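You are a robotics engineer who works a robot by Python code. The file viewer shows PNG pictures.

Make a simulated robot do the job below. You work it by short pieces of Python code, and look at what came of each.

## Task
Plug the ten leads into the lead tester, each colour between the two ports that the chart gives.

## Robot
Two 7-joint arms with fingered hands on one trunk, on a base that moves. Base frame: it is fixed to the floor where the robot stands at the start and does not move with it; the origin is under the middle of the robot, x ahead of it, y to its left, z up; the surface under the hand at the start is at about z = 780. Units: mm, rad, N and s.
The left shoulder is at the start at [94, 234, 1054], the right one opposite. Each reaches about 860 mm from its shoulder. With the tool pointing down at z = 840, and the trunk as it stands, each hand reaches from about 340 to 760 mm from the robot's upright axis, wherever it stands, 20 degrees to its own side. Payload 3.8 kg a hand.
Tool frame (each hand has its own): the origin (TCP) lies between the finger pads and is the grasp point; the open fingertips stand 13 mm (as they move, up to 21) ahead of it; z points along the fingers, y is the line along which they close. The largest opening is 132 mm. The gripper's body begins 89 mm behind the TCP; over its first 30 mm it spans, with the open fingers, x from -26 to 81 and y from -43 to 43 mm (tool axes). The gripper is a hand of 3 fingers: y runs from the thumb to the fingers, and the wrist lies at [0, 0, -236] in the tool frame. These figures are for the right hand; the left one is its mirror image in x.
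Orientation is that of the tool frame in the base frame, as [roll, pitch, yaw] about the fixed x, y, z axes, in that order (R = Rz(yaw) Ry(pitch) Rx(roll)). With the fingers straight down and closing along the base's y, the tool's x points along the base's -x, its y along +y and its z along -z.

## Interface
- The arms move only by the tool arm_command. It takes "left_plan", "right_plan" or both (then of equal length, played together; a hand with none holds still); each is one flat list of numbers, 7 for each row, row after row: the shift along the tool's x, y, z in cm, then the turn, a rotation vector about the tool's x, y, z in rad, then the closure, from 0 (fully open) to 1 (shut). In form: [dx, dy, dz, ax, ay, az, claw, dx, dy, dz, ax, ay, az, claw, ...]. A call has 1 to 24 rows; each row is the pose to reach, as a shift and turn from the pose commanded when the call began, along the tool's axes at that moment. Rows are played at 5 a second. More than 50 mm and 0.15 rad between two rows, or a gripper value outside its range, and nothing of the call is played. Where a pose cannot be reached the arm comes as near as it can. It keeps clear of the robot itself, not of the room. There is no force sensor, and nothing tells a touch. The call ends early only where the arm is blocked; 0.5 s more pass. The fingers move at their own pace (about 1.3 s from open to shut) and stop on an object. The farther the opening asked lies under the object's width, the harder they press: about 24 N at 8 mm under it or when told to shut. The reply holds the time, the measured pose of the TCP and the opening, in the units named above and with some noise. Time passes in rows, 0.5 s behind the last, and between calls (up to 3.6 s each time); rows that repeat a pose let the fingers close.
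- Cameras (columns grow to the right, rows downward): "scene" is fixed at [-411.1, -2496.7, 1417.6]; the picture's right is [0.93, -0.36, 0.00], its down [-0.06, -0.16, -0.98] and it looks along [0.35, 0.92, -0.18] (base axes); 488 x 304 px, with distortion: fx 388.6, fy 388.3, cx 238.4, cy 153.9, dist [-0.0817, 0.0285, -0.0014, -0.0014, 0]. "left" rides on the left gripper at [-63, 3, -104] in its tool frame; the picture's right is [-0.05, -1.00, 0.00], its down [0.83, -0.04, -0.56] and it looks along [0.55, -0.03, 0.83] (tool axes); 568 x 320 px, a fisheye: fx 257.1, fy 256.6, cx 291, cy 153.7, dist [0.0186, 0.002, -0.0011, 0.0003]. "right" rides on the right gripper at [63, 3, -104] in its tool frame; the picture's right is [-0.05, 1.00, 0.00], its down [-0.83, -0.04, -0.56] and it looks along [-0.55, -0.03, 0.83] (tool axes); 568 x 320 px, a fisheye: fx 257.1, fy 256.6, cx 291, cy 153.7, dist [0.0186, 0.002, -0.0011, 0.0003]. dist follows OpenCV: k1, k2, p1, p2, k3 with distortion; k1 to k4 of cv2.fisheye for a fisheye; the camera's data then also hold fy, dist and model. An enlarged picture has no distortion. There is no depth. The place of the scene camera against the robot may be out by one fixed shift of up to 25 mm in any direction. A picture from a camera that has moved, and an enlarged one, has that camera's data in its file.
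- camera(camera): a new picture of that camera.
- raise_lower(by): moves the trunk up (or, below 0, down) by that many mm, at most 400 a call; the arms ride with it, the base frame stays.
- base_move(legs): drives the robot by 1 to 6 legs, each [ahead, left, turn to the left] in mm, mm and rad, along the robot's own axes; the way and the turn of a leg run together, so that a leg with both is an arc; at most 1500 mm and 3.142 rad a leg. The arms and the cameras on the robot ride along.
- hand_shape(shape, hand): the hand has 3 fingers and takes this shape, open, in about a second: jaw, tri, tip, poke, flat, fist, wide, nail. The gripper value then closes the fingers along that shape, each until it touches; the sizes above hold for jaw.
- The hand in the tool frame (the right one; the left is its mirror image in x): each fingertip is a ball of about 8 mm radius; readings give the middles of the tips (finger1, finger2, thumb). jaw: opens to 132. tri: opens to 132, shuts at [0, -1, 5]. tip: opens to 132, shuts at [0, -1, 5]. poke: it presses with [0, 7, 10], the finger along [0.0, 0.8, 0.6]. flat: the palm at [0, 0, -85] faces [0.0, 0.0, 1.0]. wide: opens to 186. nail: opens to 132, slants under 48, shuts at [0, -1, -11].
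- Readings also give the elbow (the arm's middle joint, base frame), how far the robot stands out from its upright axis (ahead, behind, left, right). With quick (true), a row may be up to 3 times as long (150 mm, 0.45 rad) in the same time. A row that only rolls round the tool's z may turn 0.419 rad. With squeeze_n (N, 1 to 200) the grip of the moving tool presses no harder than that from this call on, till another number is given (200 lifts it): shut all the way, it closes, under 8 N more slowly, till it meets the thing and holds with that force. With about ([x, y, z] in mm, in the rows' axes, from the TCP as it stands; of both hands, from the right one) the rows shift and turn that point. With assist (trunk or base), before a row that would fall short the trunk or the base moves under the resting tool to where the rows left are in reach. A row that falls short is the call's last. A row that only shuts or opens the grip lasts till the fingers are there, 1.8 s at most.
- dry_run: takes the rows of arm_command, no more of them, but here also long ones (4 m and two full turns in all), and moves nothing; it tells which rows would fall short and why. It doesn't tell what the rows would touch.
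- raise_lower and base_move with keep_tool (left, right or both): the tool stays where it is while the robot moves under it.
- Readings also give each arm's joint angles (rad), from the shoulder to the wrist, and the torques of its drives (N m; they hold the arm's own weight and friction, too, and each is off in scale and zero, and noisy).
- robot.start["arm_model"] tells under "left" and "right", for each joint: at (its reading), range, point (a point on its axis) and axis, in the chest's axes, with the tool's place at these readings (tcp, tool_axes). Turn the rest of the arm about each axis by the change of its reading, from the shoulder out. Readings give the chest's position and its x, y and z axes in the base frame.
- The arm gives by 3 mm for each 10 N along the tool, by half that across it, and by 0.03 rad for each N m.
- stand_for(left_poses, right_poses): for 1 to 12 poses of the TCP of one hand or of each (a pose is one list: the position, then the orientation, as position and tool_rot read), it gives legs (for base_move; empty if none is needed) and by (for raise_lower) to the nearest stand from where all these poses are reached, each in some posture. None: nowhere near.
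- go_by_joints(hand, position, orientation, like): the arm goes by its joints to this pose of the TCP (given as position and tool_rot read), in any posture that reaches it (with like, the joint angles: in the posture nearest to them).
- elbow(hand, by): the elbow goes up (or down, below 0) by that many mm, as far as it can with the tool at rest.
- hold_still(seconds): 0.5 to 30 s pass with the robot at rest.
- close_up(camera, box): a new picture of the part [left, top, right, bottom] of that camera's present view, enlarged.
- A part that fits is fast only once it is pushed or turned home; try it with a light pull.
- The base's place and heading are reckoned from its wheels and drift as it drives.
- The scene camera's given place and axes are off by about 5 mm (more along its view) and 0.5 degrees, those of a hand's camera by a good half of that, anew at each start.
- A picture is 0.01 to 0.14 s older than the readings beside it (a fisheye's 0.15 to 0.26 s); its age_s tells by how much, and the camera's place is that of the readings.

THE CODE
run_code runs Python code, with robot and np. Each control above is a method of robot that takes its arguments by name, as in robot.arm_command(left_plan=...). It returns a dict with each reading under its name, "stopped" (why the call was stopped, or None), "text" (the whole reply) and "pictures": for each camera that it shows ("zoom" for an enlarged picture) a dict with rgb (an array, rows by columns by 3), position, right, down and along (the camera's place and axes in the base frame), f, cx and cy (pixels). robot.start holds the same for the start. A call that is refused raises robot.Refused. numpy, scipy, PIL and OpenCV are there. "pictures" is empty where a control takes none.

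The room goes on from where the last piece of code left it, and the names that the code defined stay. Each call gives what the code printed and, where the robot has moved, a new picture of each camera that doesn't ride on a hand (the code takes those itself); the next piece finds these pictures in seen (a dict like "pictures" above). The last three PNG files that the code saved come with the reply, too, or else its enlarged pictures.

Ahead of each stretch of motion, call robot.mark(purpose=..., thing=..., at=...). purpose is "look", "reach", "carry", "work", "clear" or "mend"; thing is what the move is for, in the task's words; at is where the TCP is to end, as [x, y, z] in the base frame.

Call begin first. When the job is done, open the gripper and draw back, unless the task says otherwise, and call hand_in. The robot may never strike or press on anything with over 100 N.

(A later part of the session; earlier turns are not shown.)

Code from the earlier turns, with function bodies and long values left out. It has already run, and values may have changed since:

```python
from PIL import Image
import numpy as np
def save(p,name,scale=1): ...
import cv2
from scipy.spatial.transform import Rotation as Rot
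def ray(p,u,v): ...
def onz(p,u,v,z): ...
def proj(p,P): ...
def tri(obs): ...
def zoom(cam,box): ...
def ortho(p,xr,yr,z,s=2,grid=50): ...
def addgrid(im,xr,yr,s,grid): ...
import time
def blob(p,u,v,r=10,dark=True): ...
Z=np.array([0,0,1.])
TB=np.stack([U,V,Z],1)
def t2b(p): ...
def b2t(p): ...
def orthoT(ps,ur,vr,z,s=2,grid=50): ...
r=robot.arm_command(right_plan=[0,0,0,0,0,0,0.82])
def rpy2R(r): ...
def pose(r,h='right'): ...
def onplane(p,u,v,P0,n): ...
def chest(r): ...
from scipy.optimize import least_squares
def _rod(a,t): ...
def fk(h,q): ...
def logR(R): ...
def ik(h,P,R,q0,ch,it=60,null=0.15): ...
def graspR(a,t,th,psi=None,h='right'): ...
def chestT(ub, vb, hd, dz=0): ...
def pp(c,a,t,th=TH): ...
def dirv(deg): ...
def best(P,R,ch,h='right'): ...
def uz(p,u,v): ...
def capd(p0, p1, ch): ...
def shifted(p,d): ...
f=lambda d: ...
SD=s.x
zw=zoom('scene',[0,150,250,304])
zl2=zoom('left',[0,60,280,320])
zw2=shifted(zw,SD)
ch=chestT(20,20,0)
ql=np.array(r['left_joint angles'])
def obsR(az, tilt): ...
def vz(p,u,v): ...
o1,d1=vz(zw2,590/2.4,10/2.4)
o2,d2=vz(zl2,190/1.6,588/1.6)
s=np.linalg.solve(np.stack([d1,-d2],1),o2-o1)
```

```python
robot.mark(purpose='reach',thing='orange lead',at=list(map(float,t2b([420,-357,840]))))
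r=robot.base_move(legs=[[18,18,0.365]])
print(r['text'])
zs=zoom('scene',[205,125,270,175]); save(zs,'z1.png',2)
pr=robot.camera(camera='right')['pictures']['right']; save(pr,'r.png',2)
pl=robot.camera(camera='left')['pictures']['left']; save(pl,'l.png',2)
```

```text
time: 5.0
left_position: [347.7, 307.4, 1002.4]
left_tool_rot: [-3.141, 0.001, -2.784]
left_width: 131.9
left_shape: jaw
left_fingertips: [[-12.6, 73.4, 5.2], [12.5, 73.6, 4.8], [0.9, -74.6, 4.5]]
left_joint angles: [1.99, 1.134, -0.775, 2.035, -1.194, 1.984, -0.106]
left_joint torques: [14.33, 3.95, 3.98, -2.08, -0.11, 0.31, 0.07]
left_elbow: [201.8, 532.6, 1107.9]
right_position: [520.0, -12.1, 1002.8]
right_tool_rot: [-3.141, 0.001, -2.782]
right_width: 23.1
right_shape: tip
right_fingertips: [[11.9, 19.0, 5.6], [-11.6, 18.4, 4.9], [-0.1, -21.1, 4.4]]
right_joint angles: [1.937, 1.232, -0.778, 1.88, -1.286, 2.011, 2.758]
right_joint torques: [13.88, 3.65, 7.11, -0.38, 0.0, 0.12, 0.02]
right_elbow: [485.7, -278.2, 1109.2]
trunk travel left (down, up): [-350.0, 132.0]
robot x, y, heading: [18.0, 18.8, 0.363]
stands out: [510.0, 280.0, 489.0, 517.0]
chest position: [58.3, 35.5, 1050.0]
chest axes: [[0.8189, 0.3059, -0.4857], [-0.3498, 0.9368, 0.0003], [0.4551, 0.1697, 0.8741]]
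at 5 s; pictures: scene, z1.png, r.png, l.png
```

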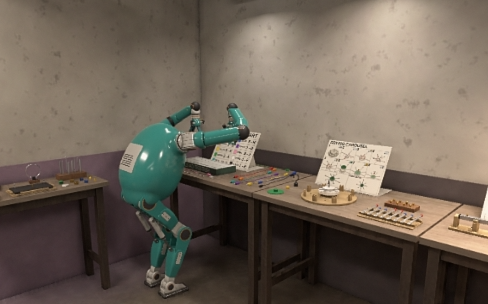

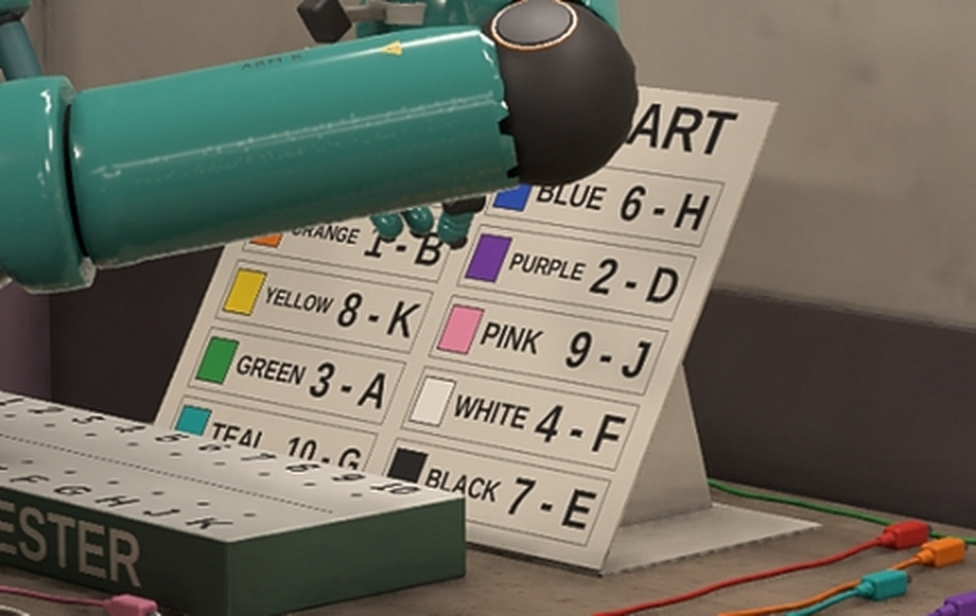

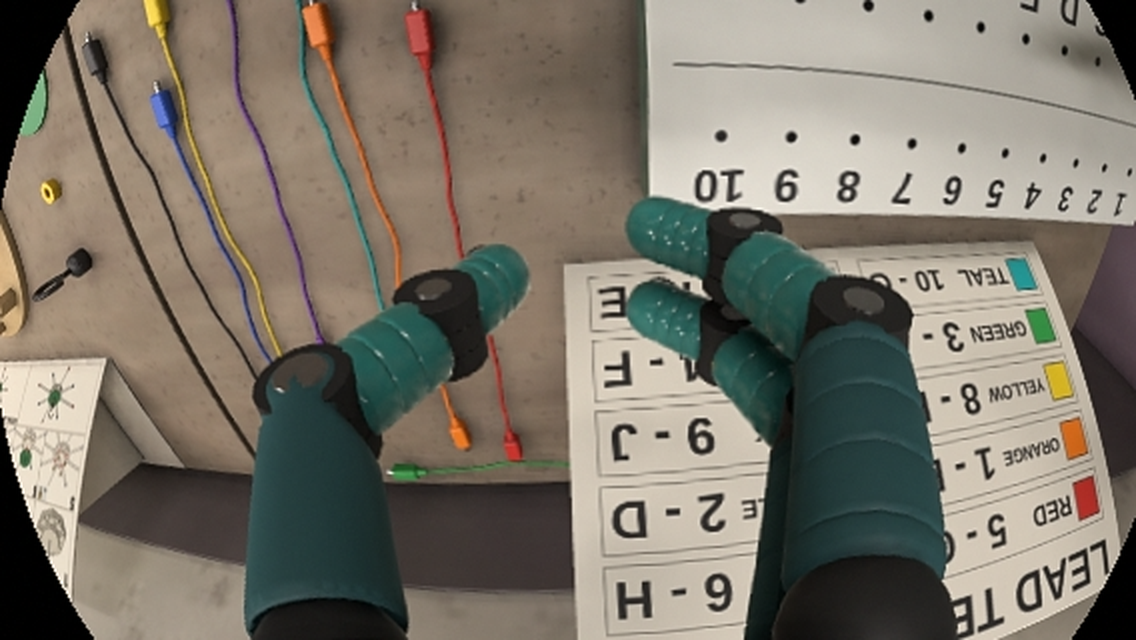

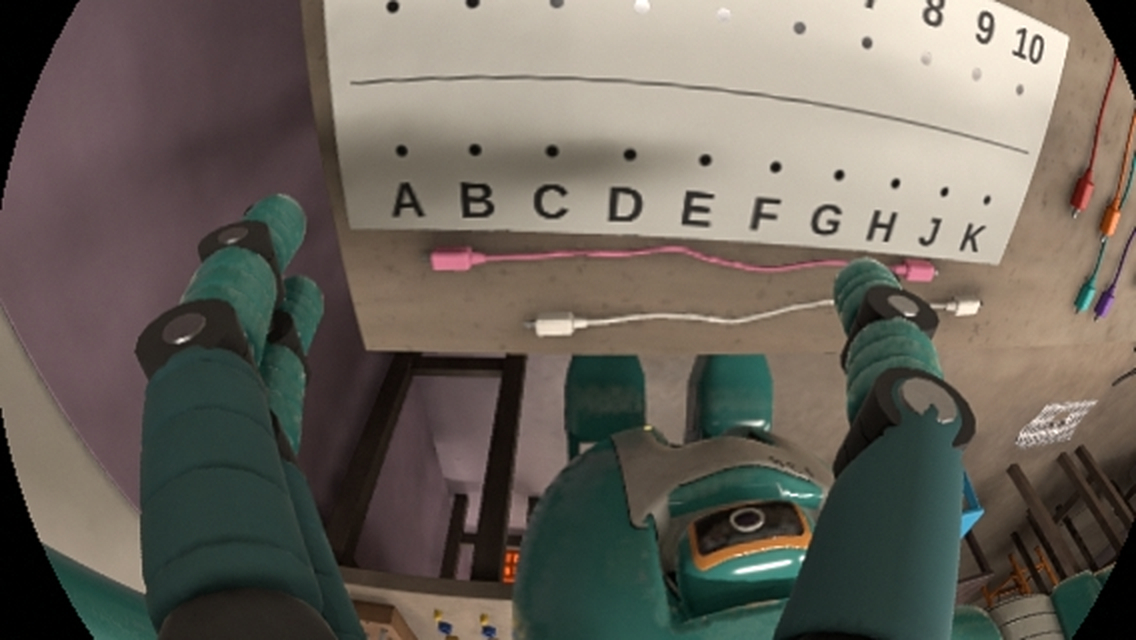

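```python
CHART=dict(red=('5','C'),orange=('1','B'),yellow=('8','K'),green=('3','A'),teal=('10','G'),blue=('6','H'),purple=('2','D'),pink=('9','J'),white=('4','F'),black=('7','E'))
NUM=[str(i) for i in range(1,11)];LET=list('ABCDEFGHJK')
TST=np.array([458.,75.5,829.,0.,43.2,82.])   # centre u,v,z,yaw,pitch,row gap (table frame)
def port(n,T=None):
    T=TST if T is None else T
    i,s=(NUM.index(n),.5) if n in NUM else (LET.index(n),-.5)
    a,b=s*T[5],(4.5-i)*T[4];c,sn=np.cos(T[3]),np.sin(T[3])
    return np.array([T[0]+c*a-sn*b,T[1]+sn*a+c*b,T[2]])
CAL={'left':np.zeros(6),'right':np.zeros(6)}
def fix(p,cam,cal=None):   # picture in table frame with mount correction
    cal=CAL[cam] if cal is None else cal
    if 'raw' in p: p=p['raw']
    q=dict(p);q['raw']=p;q['cam']=cam
    M=TB.T@np.stack([p['right'],p['down'],p['along']],1);u_,_,vt=np.linalg.svd(M);M=u_@vt
    q['position']=b2t(p['position'])+M@cal[:3];M=M@_rod(cal[3:]/(np.linalg.norm(cal[3:])+1e-12),np.linalg.norm(cal[3:]))
    q['right'],q['down'],q['along']=M.T;return q
def cam(c): return fix(robot.camera(camera=c)['pictures'][c],c)
def zoomat(c,X,mm,full=None):
    full=full or cam(c);X=np.array(X,float);uv=proj(full,X);d=np.linalg.norm(X-full['position']);h=max(mm/2/d*257,10)
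    b=np.array([uv[0]-h,uv[1]-h,uv[0]+h,uv[1]+h]);b=np.clip(b,[0,0,8,8],[560,312,568,320])
    return fix(zoom(c,b),c)
def rect(p,O,e1,e2,h1,h2,s):   # image of the plane through O; e1 = picture right, e2 = picture up
    a=(np.arange(int(2*h1*s)+1)/s-h1);b=h2-np.arange(int(2*h2*s)+1)/s
    P=np.array(O)+a[None,:,None]*np.array(e1)+b[:,None,None]*np.array(e2)
    uv=proj(p,P).astype(np.float32);H,W=p['rgb'].shape[:2]
    ok=(uv[...,0]>=0)&(uv[...,0]<W-1)&(uv[...,1]>=0)&(uv[...,1]<H-1)
    return cv2.remap(np.asarray(p['rgb']).astype(np.uint8),uv[...,0],uv[...,1],cv2.INTER_CUBIC),ok
EU,EV=np.array([1.,0,0]),np.array([0,1.,0])
def findport(p,n,h=14):
    O=port(n);s=8;im,ok=rect(p,O,-EV,EU,h,h,s)
    if not ok.all(): return None
    g=im.astype(np.float32).mean(2);yy,xx=np.mgrid[-48:49,-48:49];rr=np.hypot(xx,yy)/s
    T=np.clip((rr-3.3)*3+.5,0,1).astype(np.float32)
    m=cv2.matchTemplate(g,T,cv2.TM_CCOEFF_NORMED);j,i=np.unravel_index(m.argmax(),m.shape)
    if m.max()<0.9 or min(i,j)==0 or max(i,j)==m.shape[0]-1: return None
    sub=lambda a,b,c:(a-c)/(2*(a-2*b+c))
    x=i+sub(*m[j,i-1:i+2])+48;y=j+sub(*m[j-1:j+2,i])+48
    X=O-EV*(x/s-h)+EU*(h-y/s);return X,proj(p,X),m.max()
OBS=[]
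def scanports(c,names=None,mm=130,keep=True):
    full=cam(c);out={};names=names or NUM+LET;pics=[]
    for n in names:
        uv=proj(full,port(n))
        if not(-25<uv[0]<590 and -40<uv[1]<330): continue
        d=(port(n)-full['position']);d/=np.linalg.norm(d)
        if d@full['along']<0.42: continue
        res=None
        for p in pics:
            res=findport(p,n)
            if res: break
        if not res: p=zoomat(c,port(n),mm,full);pics.append(p);res=findport(p,n)
        if res:
            out[n]=np.round(res[0]-port(n),2)[:2]
            if keep: OBS.append((c,{k:v for k,v in p['raw'].items() if k!='rgb'},n,res[1]))
    return out
t0=time.time();print(scanports('right'));print(scanports('left'));print(time.time()-t0)
p=zoomat('left',port('D'),40);im,_=rect(p,port('D'),-EV,EU,12,12,30);Image.fromarray(im).save('z1.png')
```

```text
{'1': array([-3.48, -5.87]), '2': array([-3.59, -5.3 ]), '3': array([-3.96, -5.12]), '4': array([-4.07, -4.47]), '5': array([-4.22, -3.9 ]), '6': array([-4.32, -3.19]), '7': array([-4.43, -2.45]), '8': array([-4.57, -1.74]), '9': array([-4.67, -0.96]), '10': array([-4.8 , -0.16]), 'B': array([-2.74, -5.48]), 'C': array([-2.86, -4.94]), 'D': array([-2.89, -4.22]), 'E': array([-2.95, -3.57]), 'F': array([-3.05, -2.93]), 'G': array([-3.14, -2.25]), 'H': array([-3.23, -1.51]), 'J': array([-3.32, -0.74]), 'K': array([-3.44,  0.07])}
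{'1': array([-0.09, -5.93]), '2': array([-0.09, -5.95]), '3': array([-0.1 , -5.85]), '6': array([-0.1 , -5.47]), '7': array([-0.06, -5.09]), '9': array([-0.19, -4.39]), '10': array([-0.1, -3.9]), 'A': array([-0.35, -5.93]), 'B': array([-0.26, -5.97]), 'C': array([-0.18, -5.88]), 'D': array([-0.11, -5.72]), 'E': array([-0.09, -5.67]), 'F': array([-0.03, -5.45]), 'G': array([-0.  , -5.14]), 'H': array([ 0.16, -4.68]), 'J': array([ 0.21, -4.24]), 'K': array([ 0.28, -3.7 ])}
22.96162176132202
at 5 s; pictures: z1.png
```

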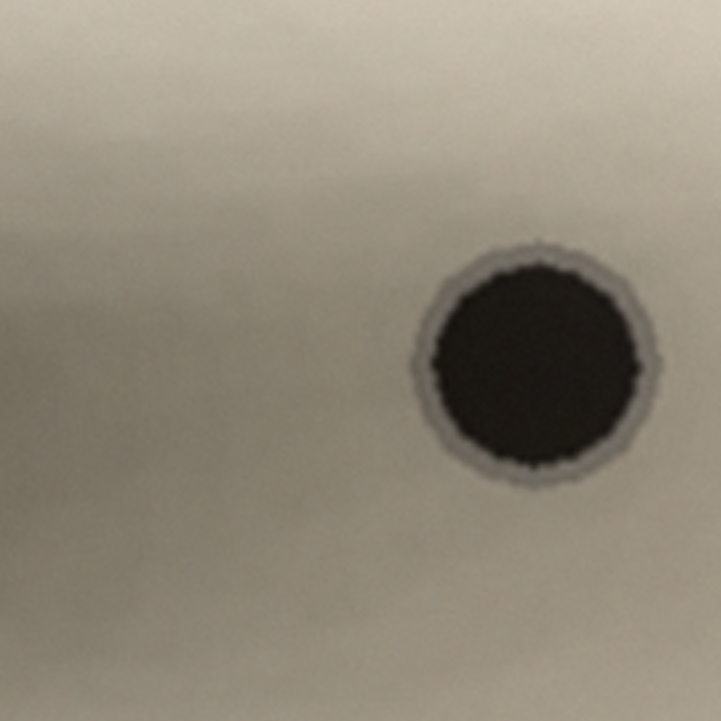

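```python
EXTRA=[]
def bundle(verbose=True):
    global TST
    keys=sorted({(c,tuple(np.round(p['position']/3))) for c,p,n,uv in OBS});ki=[keys.index((c,tuple(np.round(p['position']/3)))) for c,p,n,uv in OBS]
    def f(x):
        T=x[:6];cal={'left':x[6:12],'right':x[12:18]};nz=x[18:].reshape(-1,6);o=[]
        for (c,p,n,uv),k in zip(OBS,ki):
            q=fix(p,c,cal[c]+nz[k]);d=ray(q,*uv);X=port(n,T)-q['position'];o.append(np.cross(d,X)/0.12)
        return np.concatenate(o+[x[6:9]/2,x[9:12]/.005,x[12:15]/2,x[15:18]/.005,(nz/np.array([.25,.25,.25,.001,.001,.001])).ravel()]+[g(cal) for g in EXTRA])
    s=least_squares(f,np.r_[TST,CAL['left'],CAL['right'],np.zeros(6*len(keys))],loss='soft_l1',x_scale=np.r_[[1,1,1,.003,.1,.1],np.tile([1,1,1,.003,.003,.003],2+len(keys))])
    TST=s.x[:6];CAL['left']=s.x[6:12];CAL['right']=s.x[12:18]
    if verbose: print('T',np.round(TST,3),'\nL',np.round(CAL['left'],4),'\nR',np.round(CAL['right'],4),'rms',np.sqrt(np.mean(s.fun[:3*len(OBS)]**2))*.12,len(keys))
bundle()
p=zoomat('right',[412,-360,788],60);im,_=rect(p,[412,-360,793],-EV,EU,25,32,14)
p2=zoomat('right',[430,-292,788],60);im2,_=rect(p2,[428,-292,793],-EV,EU,25,32,14)
Image.fromarray(np.hstack([im2,im])).save('z1.png')
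```

```text
T [ 4.56038e+02  7.03890e+01  8.31133e+02 -3.00000e-03  4.23010e+01
  8.05630e+01] 
L [-9.380e-02 -1.391e-01  3.641e+00 -1.600e-03  2.400e-03  4.800e-03] 
R [-1.80e-03  2.53e+00 -8.72e-01 -2.00e-04 -2.70e-03 -1.30e-03] rms 0.03694982930418204 2
at 5 s; pictures: z1.png
```

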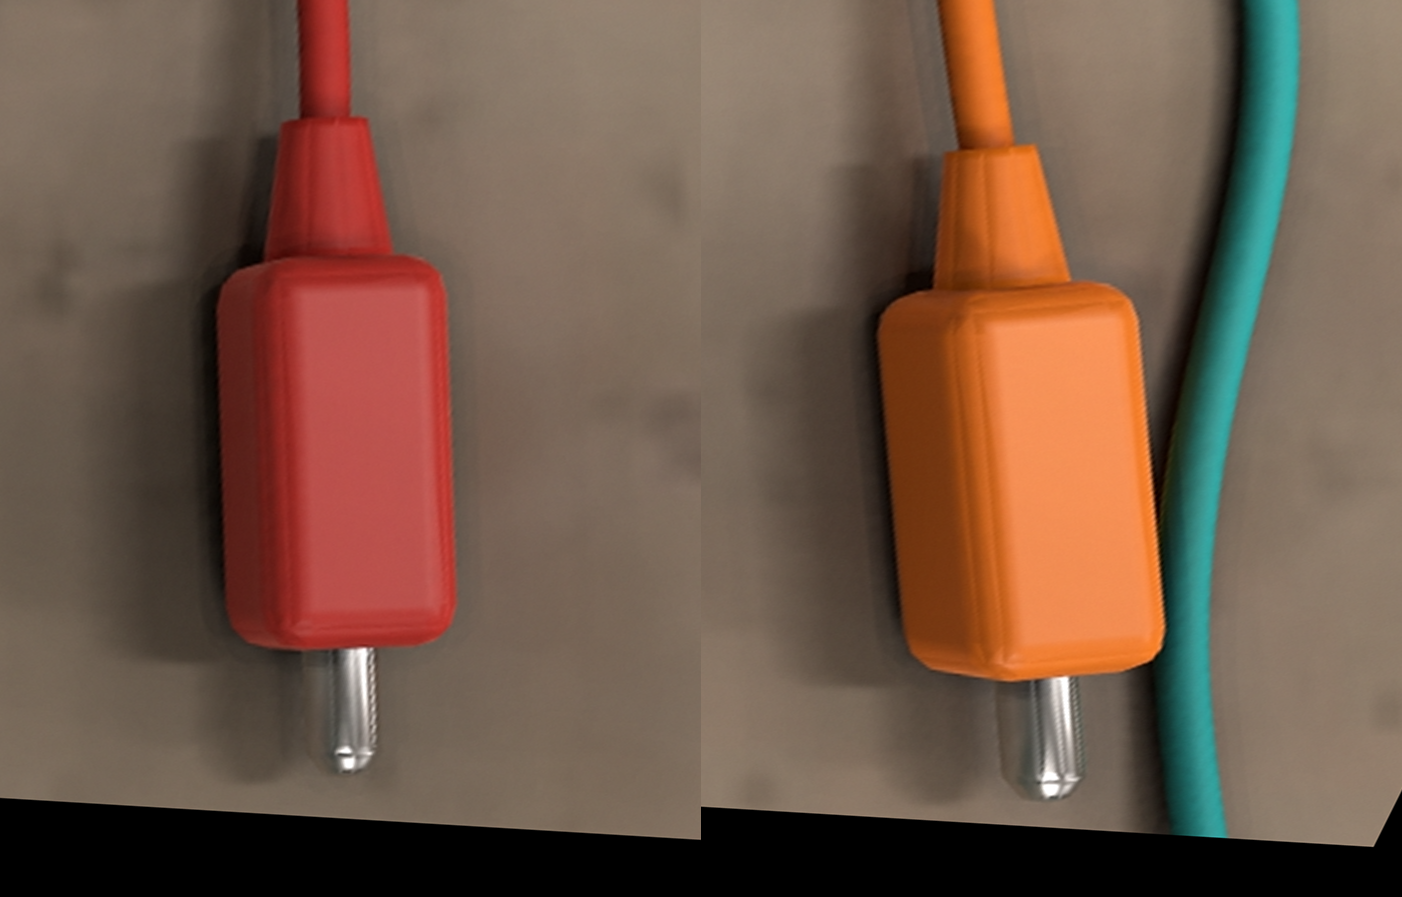

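```python
from scipy.ndimage import map_coordinates,gaussian_filter,gaussian_filter1d
from scipy.spatial import ConvexHull
DIM=np.array([28.,13.,2.2]);PIN=9.
_k=np.arange(160)+.5;_ph=np.arccos(1-2*_k/160);_th=np.pi*(1+5**.5)*_k
SPH=np.vstack([np.stack([np.cos(_th)*np.sin(_ph),np.sin(_th)*np.sin(_ph),np.cos(_ph)],1),np.eye(3),-np.eye(3)])
SG=np.array([[a,b,c] for a in(-1,1) for b in(-1,1) for c in(-1,1)])
def corners(c,M,D=None):
    D=DIM if D is None else D
    return c+(SG*(np.array([D[0],D[1],D[1]])/2-D[2]))@M.T
def boxpts(c,M,D=None):
    D=DIM if D is None else D
    return (corners(c,M,D)[:,None]+D[2]*SPH[None]).reshape(-1,3)
def ringpts(c,M,s,rad): 
    an=np.linspace(0,2*np.pi,20,endpoint=False);return c+M[:,0]*s+rad*(np.cos(an)[:,None]*M[:,1]+np.sin(an)[:,None]*M[:,2])
def conepts(c,M): return np.vstack([ringpts(c,M,-DIM[0]/2,4.5),ringpts(c,M,-DIM[0]/2-10,3)])
def pinpts(c,M): return np.vstack([ringpts(c,M,DIM[0]/2,2.5),c+M[:,0]*(DIM[0]/2+PIN-2.5)+2.5*SPH])
def hull(p,X): uv=proj(p,X);return uv[ConvexHull(uv).vertices]
def Myaw(yaw): a=dirv(yaw);return np.stack([a,np.cross(Z,a),Z],1)
def feat(rgb,col):
    f=np.log(np.asarray(rgb,float)+12);m=f.mean(-1,keepdims=True)
    return np.concatenate([f-m,m*(0.8 if col in('white','black') else 0.06)],-1)
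COL=dict(red=(185,45,45),orange=(240,120,40),yellow=(235,200,45),green=(45,140,55),teal=(35,155,145),blue=(45,80,185),purple=(120,50,160),pink=(240,125,160),white=(225,215,200),black=(42,38,38))
def scoreim(p,col):
    key='sc_'+col
    if key not in p: p[key]=gaussian_filter(np.linalg.norm(feat(p['rgb'],col)-feat(np.array(COL[col]),col),axis=-1),0.8)
    return p[key]
def edges(p,c,M,col,rng,D=None):
    H=hull(p,boxpts(c,M,D));H2=np.vstack([H,H[:1]]);d=np.r_[0,np.cumsum(np.linalg.norm(np.diff(H2,axis=0),axis=1))]
    s=np.linspace(0,d[-1],110,endpoint=False);at=lambda s:np.stack([np.interp(s%d[-1],d,H2[:,0]),np.interp(s%d[-1],d,H2[:,1])],1)
    Q=at(s);T=at(s+d[-1]/150)-at(s-d[-1]/150);N=np.stack([T[:,1],-T[:,0]],1);N/=np.linalg.norm(N,axis=1)[:,None];N*=np.sign(((Q-Q.mean(0))*N).sum(1))[:,None]
    ppm=d[-1]/ (2*(DIM[0]+DIM[1])); ppm=p['f']/((c-p['position'])@p['along'])
    ex=[hull(p,conepts(c,M)).astype(np.float32),hull(p,pinpts(c,M)).astype(np.float32)]
    sc=scoreim(p,col);o=np.arange(-rng*ppm-4,rng*ppm+4.1,.5);out=[]
    for q,n in zip(Q,N):
        if any(cv2.pointPolygonTest(e,(float(q[0]),float(q[1])),True)>-0.7*ppm for e in ex): continue
        X=q+o[:,None]*n
        if X.min()<0 or X.max()>567: continue
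        v=map_coordinates(sc,[X[:,1],X[:,0]],order=1);g=gaussian_filter1d(v,2.5,order=1)
        ins=np.r_[np.full(8,v[0]),v[:-8]]
        w=g*np.exp(-(ins/0.55)**2)*np.exp(-(o/(rng*ppm*1.5))**2);w[:6]=0;w[-6:]=0;i=w.argmax()
        if w[i]>0.006: out.append((q,n,X[i],ppm))
    return out
def support(p,c,M,N,D=None):
    D=DIM if D is None else D
    C=corners(c,M,D);uv=proj(p,C);zc=(C-p['position'])@p['along'];xy=(uv-[p['cx'],p['cy']])/p['f']
    return (uv@N.T+D[2]*p['f']/zc[:,None]*np.sqrt(1+(xy@N.T)**2)).max(0)
def fitplug(pics,col,mk,x0,sig,rngs=(5,3,1.5,.8,.6),prior=None):
    x=np.array(x0,float);prior=x.copy() if prior is None else prior
    for rng in rngs:
        c,M,D=mk(x);E=[(p,edges(p,c,M,col,rng,D)) for p in pics];E=[(p,np.array([e[1] for e in es]),np.array([e[2] for e in es]),es[0][3]) for p,es in E if es]
        def f(x):
            c,M,D=mk(x);return np.concatenate([(support(p,c,M,N,D)-(N*X).sum(1))/ppm/max(rng/5,.12) for p,N,X,ppm in E]+[(x-prior)/sig])
        s=least_squares(f,x,loss='cauchy',x_scale=sig);x=s.x
    res=s.fun[:-len(x)]*max(rng/5,.12)
    return x,(int((np.abs(res)<.25).sum()),len(res))
def overlay(p,c,M,marks=(),size=568,D=None):
    k=size/568;im=cv2.resize(np.asarray(p['rgb']).astype(np.uint8),(size,size),interpolation=cv2.INTER_CUBIC)
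    if c is not None:
        for X in (boxpts(c,M,D),conepts(c,M),pinpts(c,M)):
            cv2.polylines(im,[np.round(((hull(p,X)+.5)*k-.5)*8).astype(np.int32)],True,(0,255,255),1,cv2.LINE_AA,3)
    for X,rad in marks:
        X=np.array(X,float)
        if rad>0: H=hull(p,X+rad*SPH)
        else: an=np.linspace(0,2*np.pi,30);H=proj(p,X-rad*np.stack([np.cos(an),np.sin(an),0*an],1))
        cv2.polylines(im,[np.round(((H+.5)*k-.5)*8).astype(np.int32)],True,(255,0,255),1,cv2.LINE_AA,3)
    return im
def show(ims,name='z1.png'): Image.fromarray(np.hstack(ims)).save(name)
ims=[]
for col,c0,y0 in [('red',[428,-295,788],182),('orange',[410,-362,788],184)]:
    ps=[zoomat('right',c0,60),zoomat('left',c0,70)]
    x,q=fitplug(ps,col,lambda x:(x[:3],Myaw(x[3]),x[4:7]),np.r_[c0,y0,DIM],np.array([8,8,5,8,1,1,.5]));print(col,np.round(x,2),q)
    ims.append(np.hstack([overlay(p,x[:3],Myaw(x[3]),D=x[4:7],size=500) for p in ps]))
Image.fromarray(np.vstack(ims)).save('z1.png')
```

```text
red [ 427.72 -292.41  787.78  182.13   27.92   14.01    2.94] (176, 177)
orange [ 409.51 -360.5   787.68  185.39   27.85   14.06    3.01] (168, 175)
at 5 s; pictures: z1.png
```

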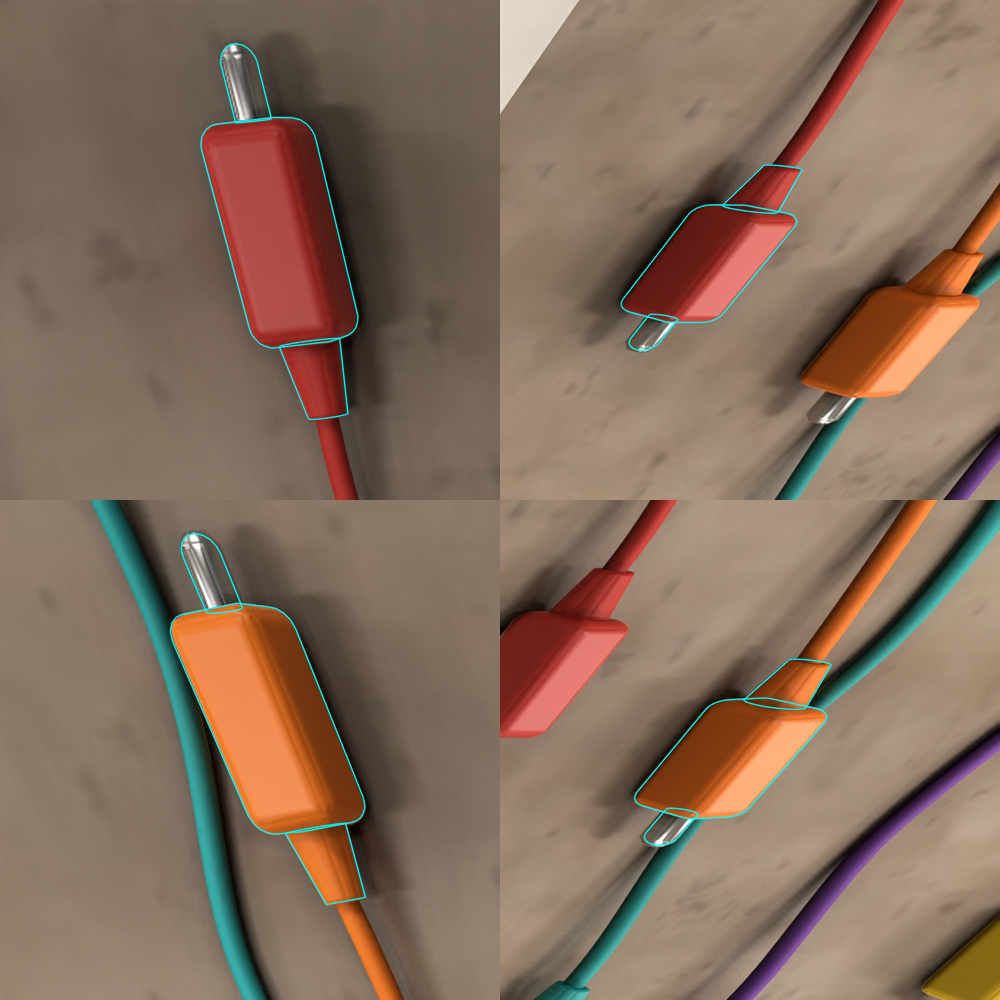

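```python
from scipy.spatial.transform import RotationSpline,Slerp
from scipy.interpolate import CubicSpline,PchipInterpolator
DIM=np.array([28.,14.,3.]);ZT=780.5
PSI=np.radians(22.5);CP=np.array([-6.,-0.4,4.4]);TH=np.radians(33)
ST={'r':r};GR={'left':0.,'right':0.82}
def cur(h='right'): P,R=pose(ST['r'],h);return b2t(P),TB.T@R
def curq(h='right'): return np.array(ST['r'][h+'_joint angles'])
def curch(): c,C=chest(ST['r']);u_,_,vt=np.linalg.svd(C);return b2t(c),TB.T@u_@vt
def pp(c,a,t,th=None): R=graspR(a,t,TH if th is None else th);return np.array(c,float)-R@CP,R
def mkpath(wps,h='right',n=None,vmax=46,wmax=0.14,slow=None,ref=None):
    # wps: (P,R[,grip]); smooth path through them, the pinch point following a spline
    ref=CP if ref is None else ref
    P0,R0_=cur(h);Ps=[P0+R0_@ref];Rs=[R0_];Gs=[GR[h]]
    for w in wps: Ps.append(np.array(w[0])+w[1]@ref);Rs.append(w[1]);Gs.append(w[2] if len(w)>2 else Gs[-1])
    Ps=np.array(Ps);d=[max(np.linalg.norm(Ps[i+1]-Ps[i])/vmax,np.linalg.norm(logR(Rs[i].T@Rs[i+1]))/wmax,.3)**.8 for i in range(len(Ps)-1)]
    s=np.r_[0,np.cumsum(d)];cs=PchipInterpolator(s,Ps) if len(s)>2 else CubicSpline(s,Ps,bc_type='natural')
    ss=np.linspace(0,s[-1],400);Pq=cs(ss);Qs=Rot.from_matrix(np.array(Rs)).as_quat()
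    for i in range(1,len(Qs)):
        if Qs[i]@Qs[i-1]<0: Qs[i]*=-1
    rs=PchipInterpolator(s,Qs);Rq=Rot.from_quat(rs(ss));Pq=Pq-Rq.apply(ref)
    dt=np.maximum(np.linalg.norm(np.diff(Pq,axis=0),axis=1)/vmax,(Rq[:-1].inv()*Rq[1:]).magnitude()/wmax)+1e-6
    T=np.r_[0,np.cumsum(dt)];w=np.minimum(1,np.minimum(np.sqrt((T[1:]+.08)/1.0),np.sqrt((T[-1]-T[1:]+.08)/1.0)))
    dt=dt/w
    if slow: L=np.cumsum(np.linalg.norm(np.diff(Pq,axis=0),axis=1)[::-1])[::-1];dl=np.linalg.norm(np.diff(Pq,axis=0),axis=1);dt=np.maximum(dt,dl/(slow+0.6*L))
    T=np.r_[0,np.cumsum(dt)];N=n or max(int(np.ceil(T[-1])),1)
    sk=np.interp(np.linspace(0,T[-1],N+1)[1:],T,ss);Rk=Rot.from_quat(rs(sk))
    return [(p_-R_@ref,R_,float(np.interp(k,s,Gs))) for p_,R_,k in zip(cs(sk),Rk.as_matrix(),sk)]
def rows(path,h,base=None):
    P0,R0_=base or cur(h);o=[]
    for P,R,g in path: o+=list(R0_.T@(P-P0)/10)+list(Rot.from_matrix(R0_.T@R).as_rotvec())+[min(max(g,0),1)]
    return [float(x) for x in o]
def report(h='right'):
    r=ST['r'];P,R=cur(h);print(h,'t',r['time'],'pinch',np.round(P+R@CP,1),'w',r[h+'_width'],'q',np.round(curq(h),2),'el',np.round(b2t(r[h+'_elbow'])),'stopped',r['stopped'])
def run(right=None,left=None,**kw):
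    N=len(right or left);base={h:cur(h) for h in('left','right')};k=int(np.ceil(N/24));sz=int(np.ceil(N/k))
    for i in range(0,N,sz):
        a={}
        for h,pth in(('right',right),('left',left)):
            if pth: a[h+'_plan']=rows(pth[i:i+sz],h,base[h]);base[h]=pth[min(i+sz,N)-1][:2]
        ST['r']=robot.arm_command(**a,**kw)
        for h,pth in(('right',right),('left',left)):
            if pth: GR[h]=pth[min(i+sz,N)-1][2]
        bad=ST['r']['stopped'] or any(pth and np.linalg.norm(cur(h)[0]-base[h][0])>12 for h,pth in(('right',right),('left',left)))
        if bad: print('!!',ST['r']['text'][:300]);break
    for h,pth in(('right',right),('left',left)):
        if pth: report(h)
    return not bad
def dry(right=None,left=None):
    a={}
    for h,pth in(('right',right),('left',left)):
        if pth: k=int(np.ceil(len(pth)/24));a[h+'_plan']=rows(pth[::-1][::k][::-1],h)
    print(robot.dry_run(**a)['text'])
def handsph(g=0.83):
    y=8.3+66*(1-g);S=[]
    def seg(a,b,ra,rb,n): S.extend([(*(np.array(a)+(np.array(b)-np.array(a))*k),ra+(rb-ra)*k) for k in np.linspace(0,1,n)])
    for x in(12,-12): seg((x,y,5),(x,y+12,-15),8,10,4);seg((x,y+12,-15),(x,y*.6+30,-46),10,13,4);seg((x,y*.6+30,-46),(x,32,-90),13,15,4)
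    seg((0,-y,4),(0,-y-12,-17),8,10,4);seg((0,-y-12,-17),(0,-y*.6-38,-47),10,13,4);seg((0,-y*.6-38,-47),(0,-32,-90),13,15,4)
    for yy in(-18,18): seg((0,yy,-110),(0,yy,-125),30,30,2)
    seg((0,0,-140),(0,0,-236),36,42,5);seg((40,0,-118),(66,3,-110),12,22,3)
    return np.array(S)
def boxd(X,lo,hi): d=np.maximum(np.array(lo)-X,X-np.array(hi));return np.linalg.norm(np.maximum(d,0),axis=1)+np.minimum(d.max(1),0)
def clear(X,rad):
    nrm=np.array([-266,0,129.])/295.6;Y=X-np.array([608,0,781]);Yc=np.stack([Y@nrm,Y[:,1],Y@np.array([129.,0,266])/295.6],1)
    return dict(table=(boxd(X,[245,-2000,700],[850,325,ZT])-rad).min(),tester=(boxd(X,[365,-163,700],[547,303,TST[2]])-rad).min(),chart=(np.minimum(boxd(Yc,[-5,-212,0],[0,205,297]),boxd(X,[640,-205,700],[800,200,790]))-rad).min(),wall=min((865-X[:,0]-rad).min(),(600-X[:,1]-rad).min()),hook=(boxd(X,[530,-730,700],[590,-670,890])-rad).min())
def sim(path,h='right',every=4,q=None):
    q=curq(h) if q is None else q;ch=curch();worst={}
    for i,(P,R,g) in enumerate(path):
        q,e,m,pts=ik(h,P,R,q,ch,it=20,null=0.04);S=handsph(g)
        if h=='left': S[:,0]*=-1
        X=np.vstack([S[:,:3]@R.T+P,np.linspace(pts[1],pts[3],6),np.linspace(pts[3],pts[5],6)]);c=clear(X,np.r_[S[:,3],np.full(12,50)])
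        for k,v in c.items():
            if v<worst.get(k,(1e9,))[0]: worst[k]=(round(v),i)
        if every and(i%every==every-1 or i==len(path)-1 or e>2): print(i,np.round(q,2),'e%.0f m%.2f'%(e,m),np.round(pts[3]))
    print(len(path),'rows; clearance',worst);return q
def lying(col,c0,yaw0,z=None,cams=('right',),mm=70,sg=8,rngs=(5,3,1.5,.8,.6)):
    z=ZT+7 if z is None else z;c0=np.r_[c0[:2],z];ps=[zoomat(k,c0,mm) for k in cams]
    x,q=fitplug(ps,col,lambda x:(x[:3],Myaw(x[3]),DIM),np.r_[c0,yaw0],np.array([sg,sg,.3,10]),rngs);print(col,np.round(x,1),q)
    return x,[overlay(p,x[:3],Myaw(x[3])) for p in ps]
p=cam('right');Image.fromarray(orthoT([p,zoomat('right',[760,-325,788],200)],(650,870),(-450,-200),788,3)).save('z1.png')
a=dirv(2);c=np.array([757,-328,ZT+8.6])-a*8.5
pre=pp(c+Z*35-a*15,a,Z)
P0,R0_=cur();rv=logR(R0_.T@pre[1]);print(rv,np.linalg.norm(rv))
if rv[2]>0: rv2=rv*(1-2*np.pi/np.linalg.norm(rv))
else: rv2=rv
for v in(rv,rv*(1-2*np.pi/np.linalg.norm(rv))):
    Rm_=R0_@Rot.from_rotvec(v/2).as_matrix();print('mid z',np.round(Rm_[:,2],2))
    pr_=mkpath([(np.array([600,-340,940.]),Rm_),pre]);sim(pr_)
```

```text
[-1.32020574 -0.2344079   2.4148505 ] 2.762135624898924
mid z [ 0.43  0.41 -0.81]
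3 [ 2.44  1.61 -1.63  1.83 -1.09  1.46  2.72] e0 m0.28 [ 255. -488. 1176.]
7 [ 2.58  1.75 -1.99  1.74 -1.    1.13  2.87] e0 m0.14 [ 215. -509. 1167.]
10 [ 2.87  1.7  -2.51  1.71 -0.85  0.74  3.  ] e8 m0.00 [ 216. -502. 1184.]
11 [ 2.89  1.66 -2.57  1.72 -0.79  0.59  3.  ] e62 m0.00 [ 222. -496. 1192.]
12 [ 2.92  1.63 -2.57  1.75 -0.77  0.44  3.  ] e166 m0.00 [ 226. -490. 1200.]
13 [ 2.97  1.58 -2.57  1.82 -0.7   0.23  3.  ] e301 m0.00 [ 232. -480. 1215.]
14 [ 2.97  1.54 -2.57  1.86 -0.39  0.1   3.  ] e325 m0.00 [ 239. -472. 1224.]
15 [ 2.97  1.52 -2.57  1.88  0.06  0.    2.79] e336 m0.00 [ 242. -468. 1227.]
19 [ 1.82  1.48 -1.62  1.75  0.53 -0.54  2.55] e0 m0.45 [ 296. -487. 1085.]
20 [ 1.65  1.44 -1.39  1.73  0.53 -0.63  2.52] e0 m0.49 [ 298. -488. 1058.]
21 rows; clearance {'table': (34, 20), 'tester': (151, 20), 'chart': (66, 20), 'wall': (109, 20), 'hook': (256, 16)}
mid z [ 0.41 -0.56 -0.72]
3 [ 2.58  1.32 -1.75  1.83 -1.23  1.73  2.11] e0 m0.27 [ 314. -422. 1215.]
7 [ 2.6   1.31 -1.89  1.86 -1.48  1.72  1.61] e0 m0.29 [ 316. -418. 1217.]
11 [ 2.51  1.34 -1.91  1.94 -1.83  1.65  1.18] e0 m0.36 [ 318. -431. 1196.]
15 [ 2.34  1.35 -1.89  1.98 -2.19  1.49  0.79] e0 m0.51 [ 327. -439. 1164.]
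19 [ 2.23  1.39 -1.93  1.98 -2.51  1.21  0.41] e0 m0.35 [ 321. -455. 1142.]
23 [ 1.84  1.46 -1.59  1.87 -2.69  0.87 -0.16] e0 m0.17 [ 302. -483. 1086.]
26 [ 1.43  1.4  -1.08  1.73 -2.56  0.69 -0.8 ] e0 m0.30 [ 290. -493. 1025.]
27 rows; clearance {'table': (34, 26), 'tester': (138, 22), 'chart': (49, 21), 'wall': (109, 26), 'hook': (250, 26)}
at 5 s; pictures: z1.png
```

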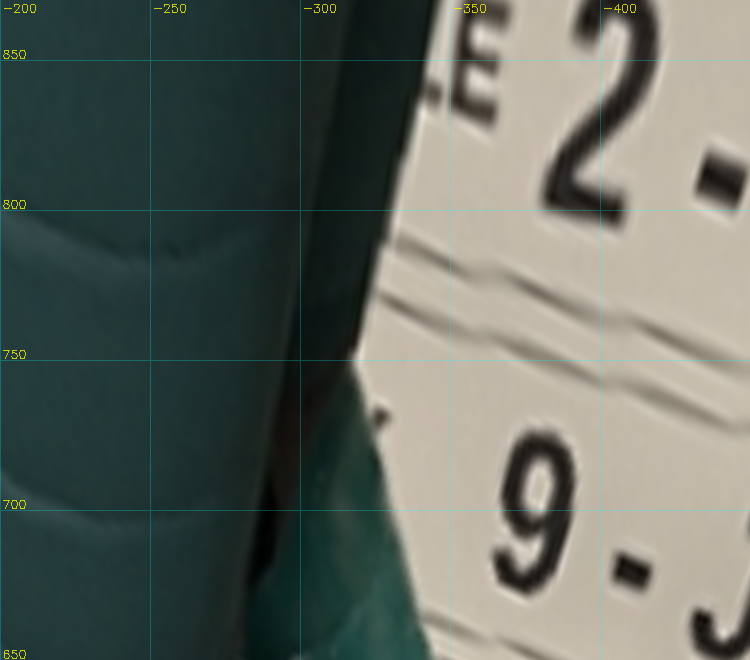

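```python
def topview(ps,ur,vr,z,s=2,grid=50):
    out=None
    for p in ps:
        im,ok=rect(p,[(ur[0]+ur[1])/2,(vr[0]+vr[1])/2,z],-EV,EU,(vr[1]-vr[0])/2,(ur[1]-ur[0])/2,s)
        if out is None: out=np.zeros_like(im)
        out[ok]=im[ok]
    return addgrid(out,ur,vr,s,grid) if grid else out
xo=np.array([409.5,-360.5,ZT+7,185.4])
OFF=8.5
def pickpose(x,hgt=8.6,back=0,th=None):
    a=dirv(x[3]);return pp(np.array([x[0],x[1],x[2]-7+hgt])-a*(OFF+back),a,Z,th)
pre=pickpose(xo,45,12)
P0,R0_=cur()
pl_=mkpath([(np.array([520,370,935.]),obsR(85,0.05))],'left')
pr_=mkpath([pre]);n=max(len(pl_),len(pr_));print(len(pl_),len(pr_))
pl_=mkpath([(np.array([520,370,935.]),obsR(85,0.05))],'left',n=n);pr_=mkpath([pre],n=n)
sim(pr_);sim(pl_,'left');dry(pr_,pl_)
dry(pr_+[(*pickpose(xo),.82)])
```

```text
12 9
3 [ 2.42  1.4  -1.73  1.76 -0.96  1.71  2.23] e0 m0.30 [ 309. -448. 1182.]
7 [ 2.39  1.27 -2.12  1.51 -0.81  1.79  1.74] e0 m0.21 [ 340. -423. 1170.]
11 [ 2.22  1.09 -2.31  1.24 -0.76  1.92  1.34] e0 m0.09 [ 381. -389. 1124.]
12 rows; clearance {'table': (36, 11), 'tester': (115, 5), 'chart': (93, 11), 'wall': (187, 11), 'hook': (259, 11)}
3 [ 2.37  1.47 -1.45  2.02 -1.12  1.64 -0.02] e0 m0.36 [ 301.  482. 1180.]
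7 [ 2.36  1.59 -1.58  1.91 -1.18  1.6   0.26] e0 m0.41 [ 271.  508. 1170.]
11 [ 2.3   1.66 -1.64  1.76 -1.22  1.56  0.49] e0 m0.45 [ 256.  520. 1158.]
12 rows; clearance {'table': (147, 11), 'tester': (107, 9), 'chart': (124, 7), 'wall': (30, 11), 'hook': (763, 0)}
every row is in reach
left fingertips at the last pose, as now bent (base frame): [[280.0, 522.0, 929.0], [286.0, 499.0, 930.0], [426.0, 551.0, 931.0]]
right fingertips at the last pose, as now bent (base frame): [[513.0, -177.0, 845.0], [520.0, -163.0, 826.0], [541.0, -199.0, 823.0]]
every row is in reach
right fingertips at the last pose, as now bent (base frame): [[503.0, -182.0, 809.0], [509.0, -168.0, 790.0], [530.0, -204.0, 787.0]]
at 5 s; pictures: scene
```

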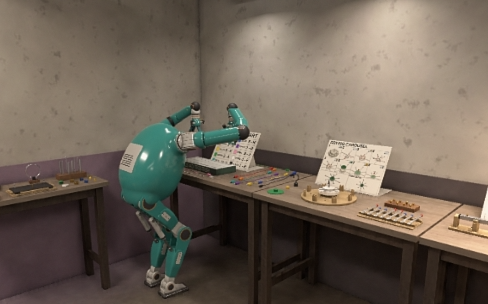

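```python
def mark(pu,th,P): robot.mark(purpose=pu,thing=th,at=[float(v) for v in t2b(P)])
pl_=mkpath([(np.array([525,355,945.]),obsR(85,0.08))],'left',n=n)
mark('reach','orange lead',pre[0])
run(pr_,pl_)
print(scanports('right'));print(scanports('left'));bundle()
xo,ims=lying('orange',xo,xo[3],mm=80)
P,R=cur();p=zoomat('right',P+R@CP,70);ims.append(overlay(p,None,None,[(P+R@np.array(t),8) for t in ST['r']['right_fingertips']]));show(ims)
save(cam('left'),'l.png',2)
```

```text
right t 8.4 pinch [ 430.1 -359.4  824.8] w 23.1 q [ 2.09  1.16 -2.04  1.25 -0.88  2.01  1.43] el [ 375. -409. 1100.] stopped None
left t 8.4 pinch [524.4 359.1 936.9] w 131.9 q [ 1.89  1.6  -1.09  1.74 -1.27  1.7   0.56] el [ 272.  525. 1123.] stopped None
{'9': array([ 2.23, -0.06]), '10': array([2.35, 0.53]), 'F': array([ 2.91, -2.99]), 'G': array([ 3.01, -2.41]), 'H': array([ 3.08, -1.56]), 'J': array([ 3.12, -0.8 ]), 'K': array([ 3.23, -0.19])}
{'1': array([-2.33, -3.57]), '2': array([-2.36, -3.68]), '3': array([-2.38, -3.75]), '4': array([-2.37, -3.87]), '5': array([-2.37, -3.92]), '6': array([-2.4 , -4.06]), '7': array([-2.34, -4.27]), '8': array([-2.35, -4.36]), '9': array([-2.44, -4.62]), '10': array([-2.49, -4.74]), 'A': array([-2.3 , -3.46]), 'B': array([-2.33, -3.48]), 'C': array([-2.37, -3.52]), 'D': array([-2.47, -3.72]), 'E': array([-2.51, -3.86]), 'F': array([-2.56, -3.98]), 'G': array([-2.63, -4.05]), 'H': array([-2.72, -4.18]), 'J': array([-2.77, -4.4 ]), 'K': array([-2.79, -4.49])}
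T [ 4.55745e+02  7.03400e+01  8.31390e+02 -2.00000e-03  4.18090e+01
  7.96290e+01] 
L [ 9.7310e-01 -9.6470e-01  6.3227e+00 -1.4000e-03  2.4000e-03  3.8000e-03] 
R [ 2.8983e+00  7.7470e-01  1.5387e+00 -2.0000e-04 -9.0000e-04 -9.0000e-04] rms 0.03729899670631021 4
orange [ 409.8 -355.3  787.3  184.7] (84, 87)
at 8 s; pictures: scene, z1.png, l.png
```

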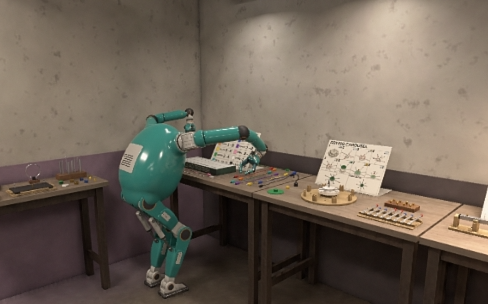

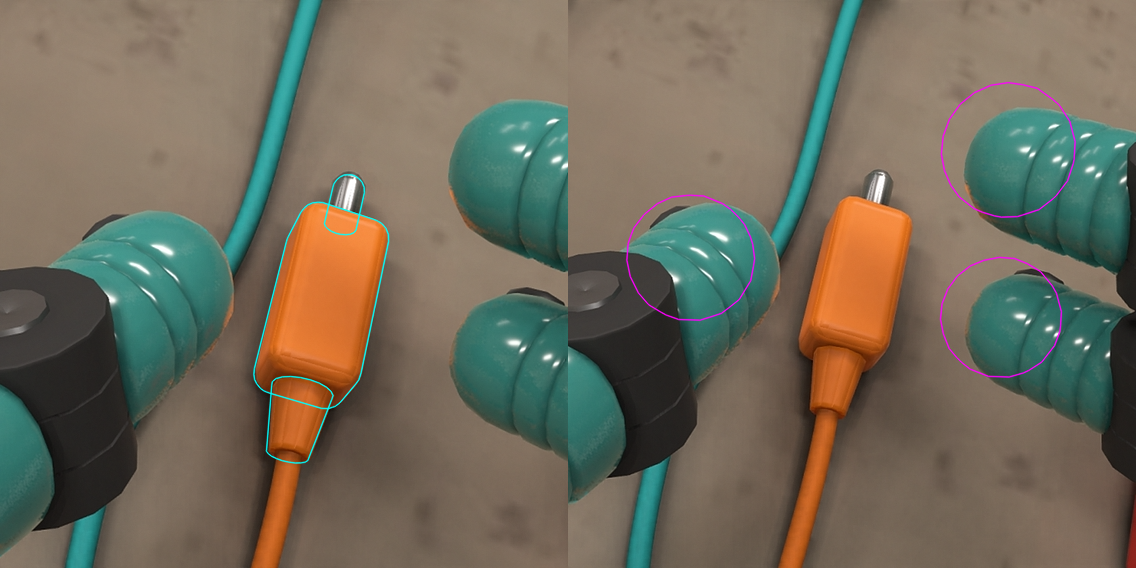

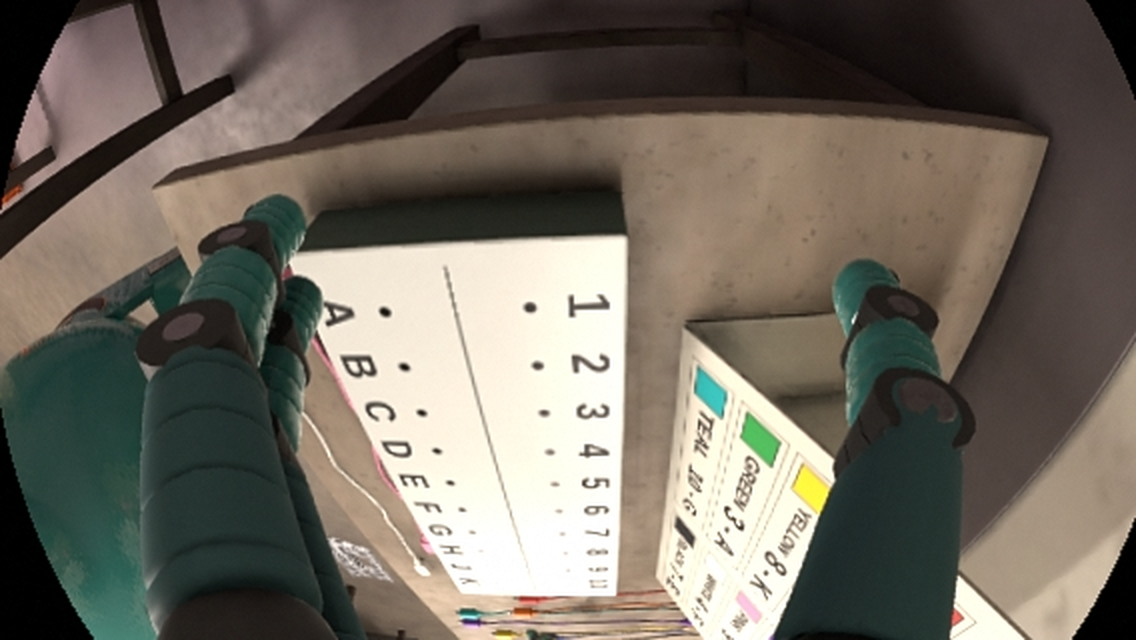

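```python
FT=[('right',p['raw'],pose(ST['r']),np.array(t),uv) for t,uv in zip(ST['r']['right_fingertips'],[(453,164),(451,328),(154,264)])]
def ftres(cal):
    o=[]
    for c,pp_,(P,R),t,uv in FT:
        q=fix(pp_,c,cal[c]);o.append(np.cross(ray(q,*uv),b2t(P+R@t)-q['position'])/0.5)
    return np.concatenate(o)
EXTRA[:]=[ftres]
def bundle(verbose=True):
    global TST
    keys=sorted({(c,tuple(np.round(p['position']/3))) for c,p,n,uv in OBS});G=[]
    for k in keys:
        ob=[(p,n,uv) for c,p,n,uv in OBS if (c,tuple(np.round(p['position']/3)))==k];p0=ob[0][0]
        d=np.array([[(uv[0]-p['cx'])/p['f'],(uv[1]-p['cy'])/p['f'],1] for p,n,uv in ob]);d/=np.linalg.norm(d,axis=1)[:,None]
        G.append((k[0],p0,[n for p,n,uv in ob],d))
    def f(x):
        T=np.r_[x[:4],42,80];cal={'left':x[4:10],'right':x[10:16]};nz=x[16:].reshape(-1,6);o=[];PT={n:port(n,T) for n in NUM+LET}
        for k,(c,p,ns,d) in enumerate(G):
            q=fix(p,c,cal[c]+nz[k]);D=d@np.stack([q['right'],q['down'],q['along']]);o.append(np.cross(D,np.array([PT[n] for n in ns])-q['position']).ravel()/0.12)
        return np.concatenate(o+[x[4:7]/2.5,x[7:10]/.005,x[10:13]/2.5,x[13:16]/.005,(nz/np.array([.3,.3,.3,.0012,.0012,.0012])).ravel()]+[g(cal) for g in EXTRA])
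    s=least_squares(f,np.r_[TST[:4],CAL['left'],CAL['right'],np.zeros(6*len(keys))],loss='soft_l1',f_scale=2,x_scale=np.r_[[1,1,1,.003],np.tile([1,1,1,.003,.003,.003],2+len(keys))])
    TST=np.r_[s.x[:4],42,80];CAL['left']=s.x[4:10];CAL['right']=s.x[10:16]
    np.set_printoptions(suppress=True,linewidth=170)
    if verbose: print('T',np.round(TST,3),'\nL',np.round(CAL['left'],4),'\nR',np.round(CAL['right'],4),'rms',np.sqrt(np.mean(s.fun[:3*len(OBS)]**2))*.12);print(np.round(s.x[16:].reshape(-1,6)*[1,1,1,1000,1000,1000],1)[-6:]);print(np.round(ftres(CAL)*.5,1))
bundle()
ps=[zoomat('right',xo[:3],80)]
x,q=fitplug(ps,'orange',lambda x:(x[:3],Myaw(x[3]),DIM),xo,np.array([5,5,5,10]));print(x,q)
P,R=cur();p=zoomat('right',P+R@CP,70);ims=[overlay(p,x[:3],Myaw(x[3]),[(P+R@np.array(t),7.5) for t in ST['r']['right_fingertips']])]
Pl,Rl=cur('left');fl=ST['r']['left_fingertips']
for k in(0,2): ims.append(overlay(zoomat('left',Pl+Rl@np.array(fl[k]),70),None,None,[(Pl+Rl@np.array(t),7.5) for t in fl]))
show(ims)
```

```text
T [455.653  69.187 830.048  -0.003  42.     80.   ] 
L [ 1.665  -1.3774  6.3111 -0.0015  0.0018  0.0047] 
R [ 0.2626 -0.1744  1.5745  0.0003 -0.0012  0.0001] rms 0.03977452471597897
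[[-0.1 -0.1 -0.1  0.4 -0.2 -0.5]
 [ 0.1  0.1  0.2 -0.5  0.3  0.7]
 [ 0.3  0.5  0.  -1.  -1.4 -0.6]
 [-0.3 -0.2  0.1  0.5  1.4  0.7]]
[ 0.7  0.9 -0.2  0.1  0.5  0.1 -1.  -0.7  0.5]
[ 408.65030678 -357.86353677  785.09147233  184.71939573] (87, 87)
at 8 s; pictures: z1.png
```

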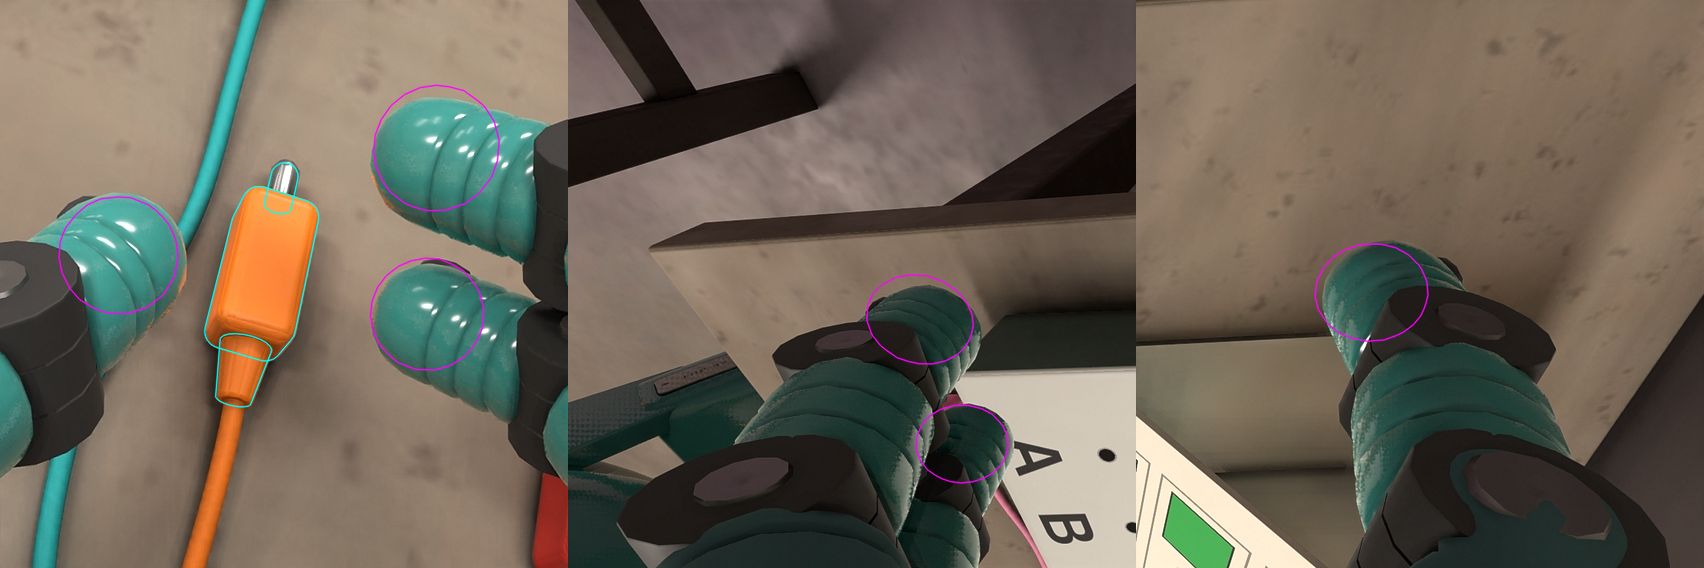

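```python
ZT=780.
xo,ims=lying('orange',xo,xo[3],mm=80)
p=zoomat('right',xo[:3],90)
im=topview([p],(380,450),(-395,-325),782,9,10);Image.fromarray(im).save('z1.png')
P,R=pickpose(xo)
for t in ST['r']['right_fingertips']: print(np.round(P+R@np.array(t),1))
```

```text
orange [ 409.6 -358.1  786.9  185.1] (84, 87)
[ 403.1 -347.6  808. ]
[ 414.8 -338.1  789.9]
[ 421.3 -378.5  786.4]
at 8 s; pictures: z1.png
```

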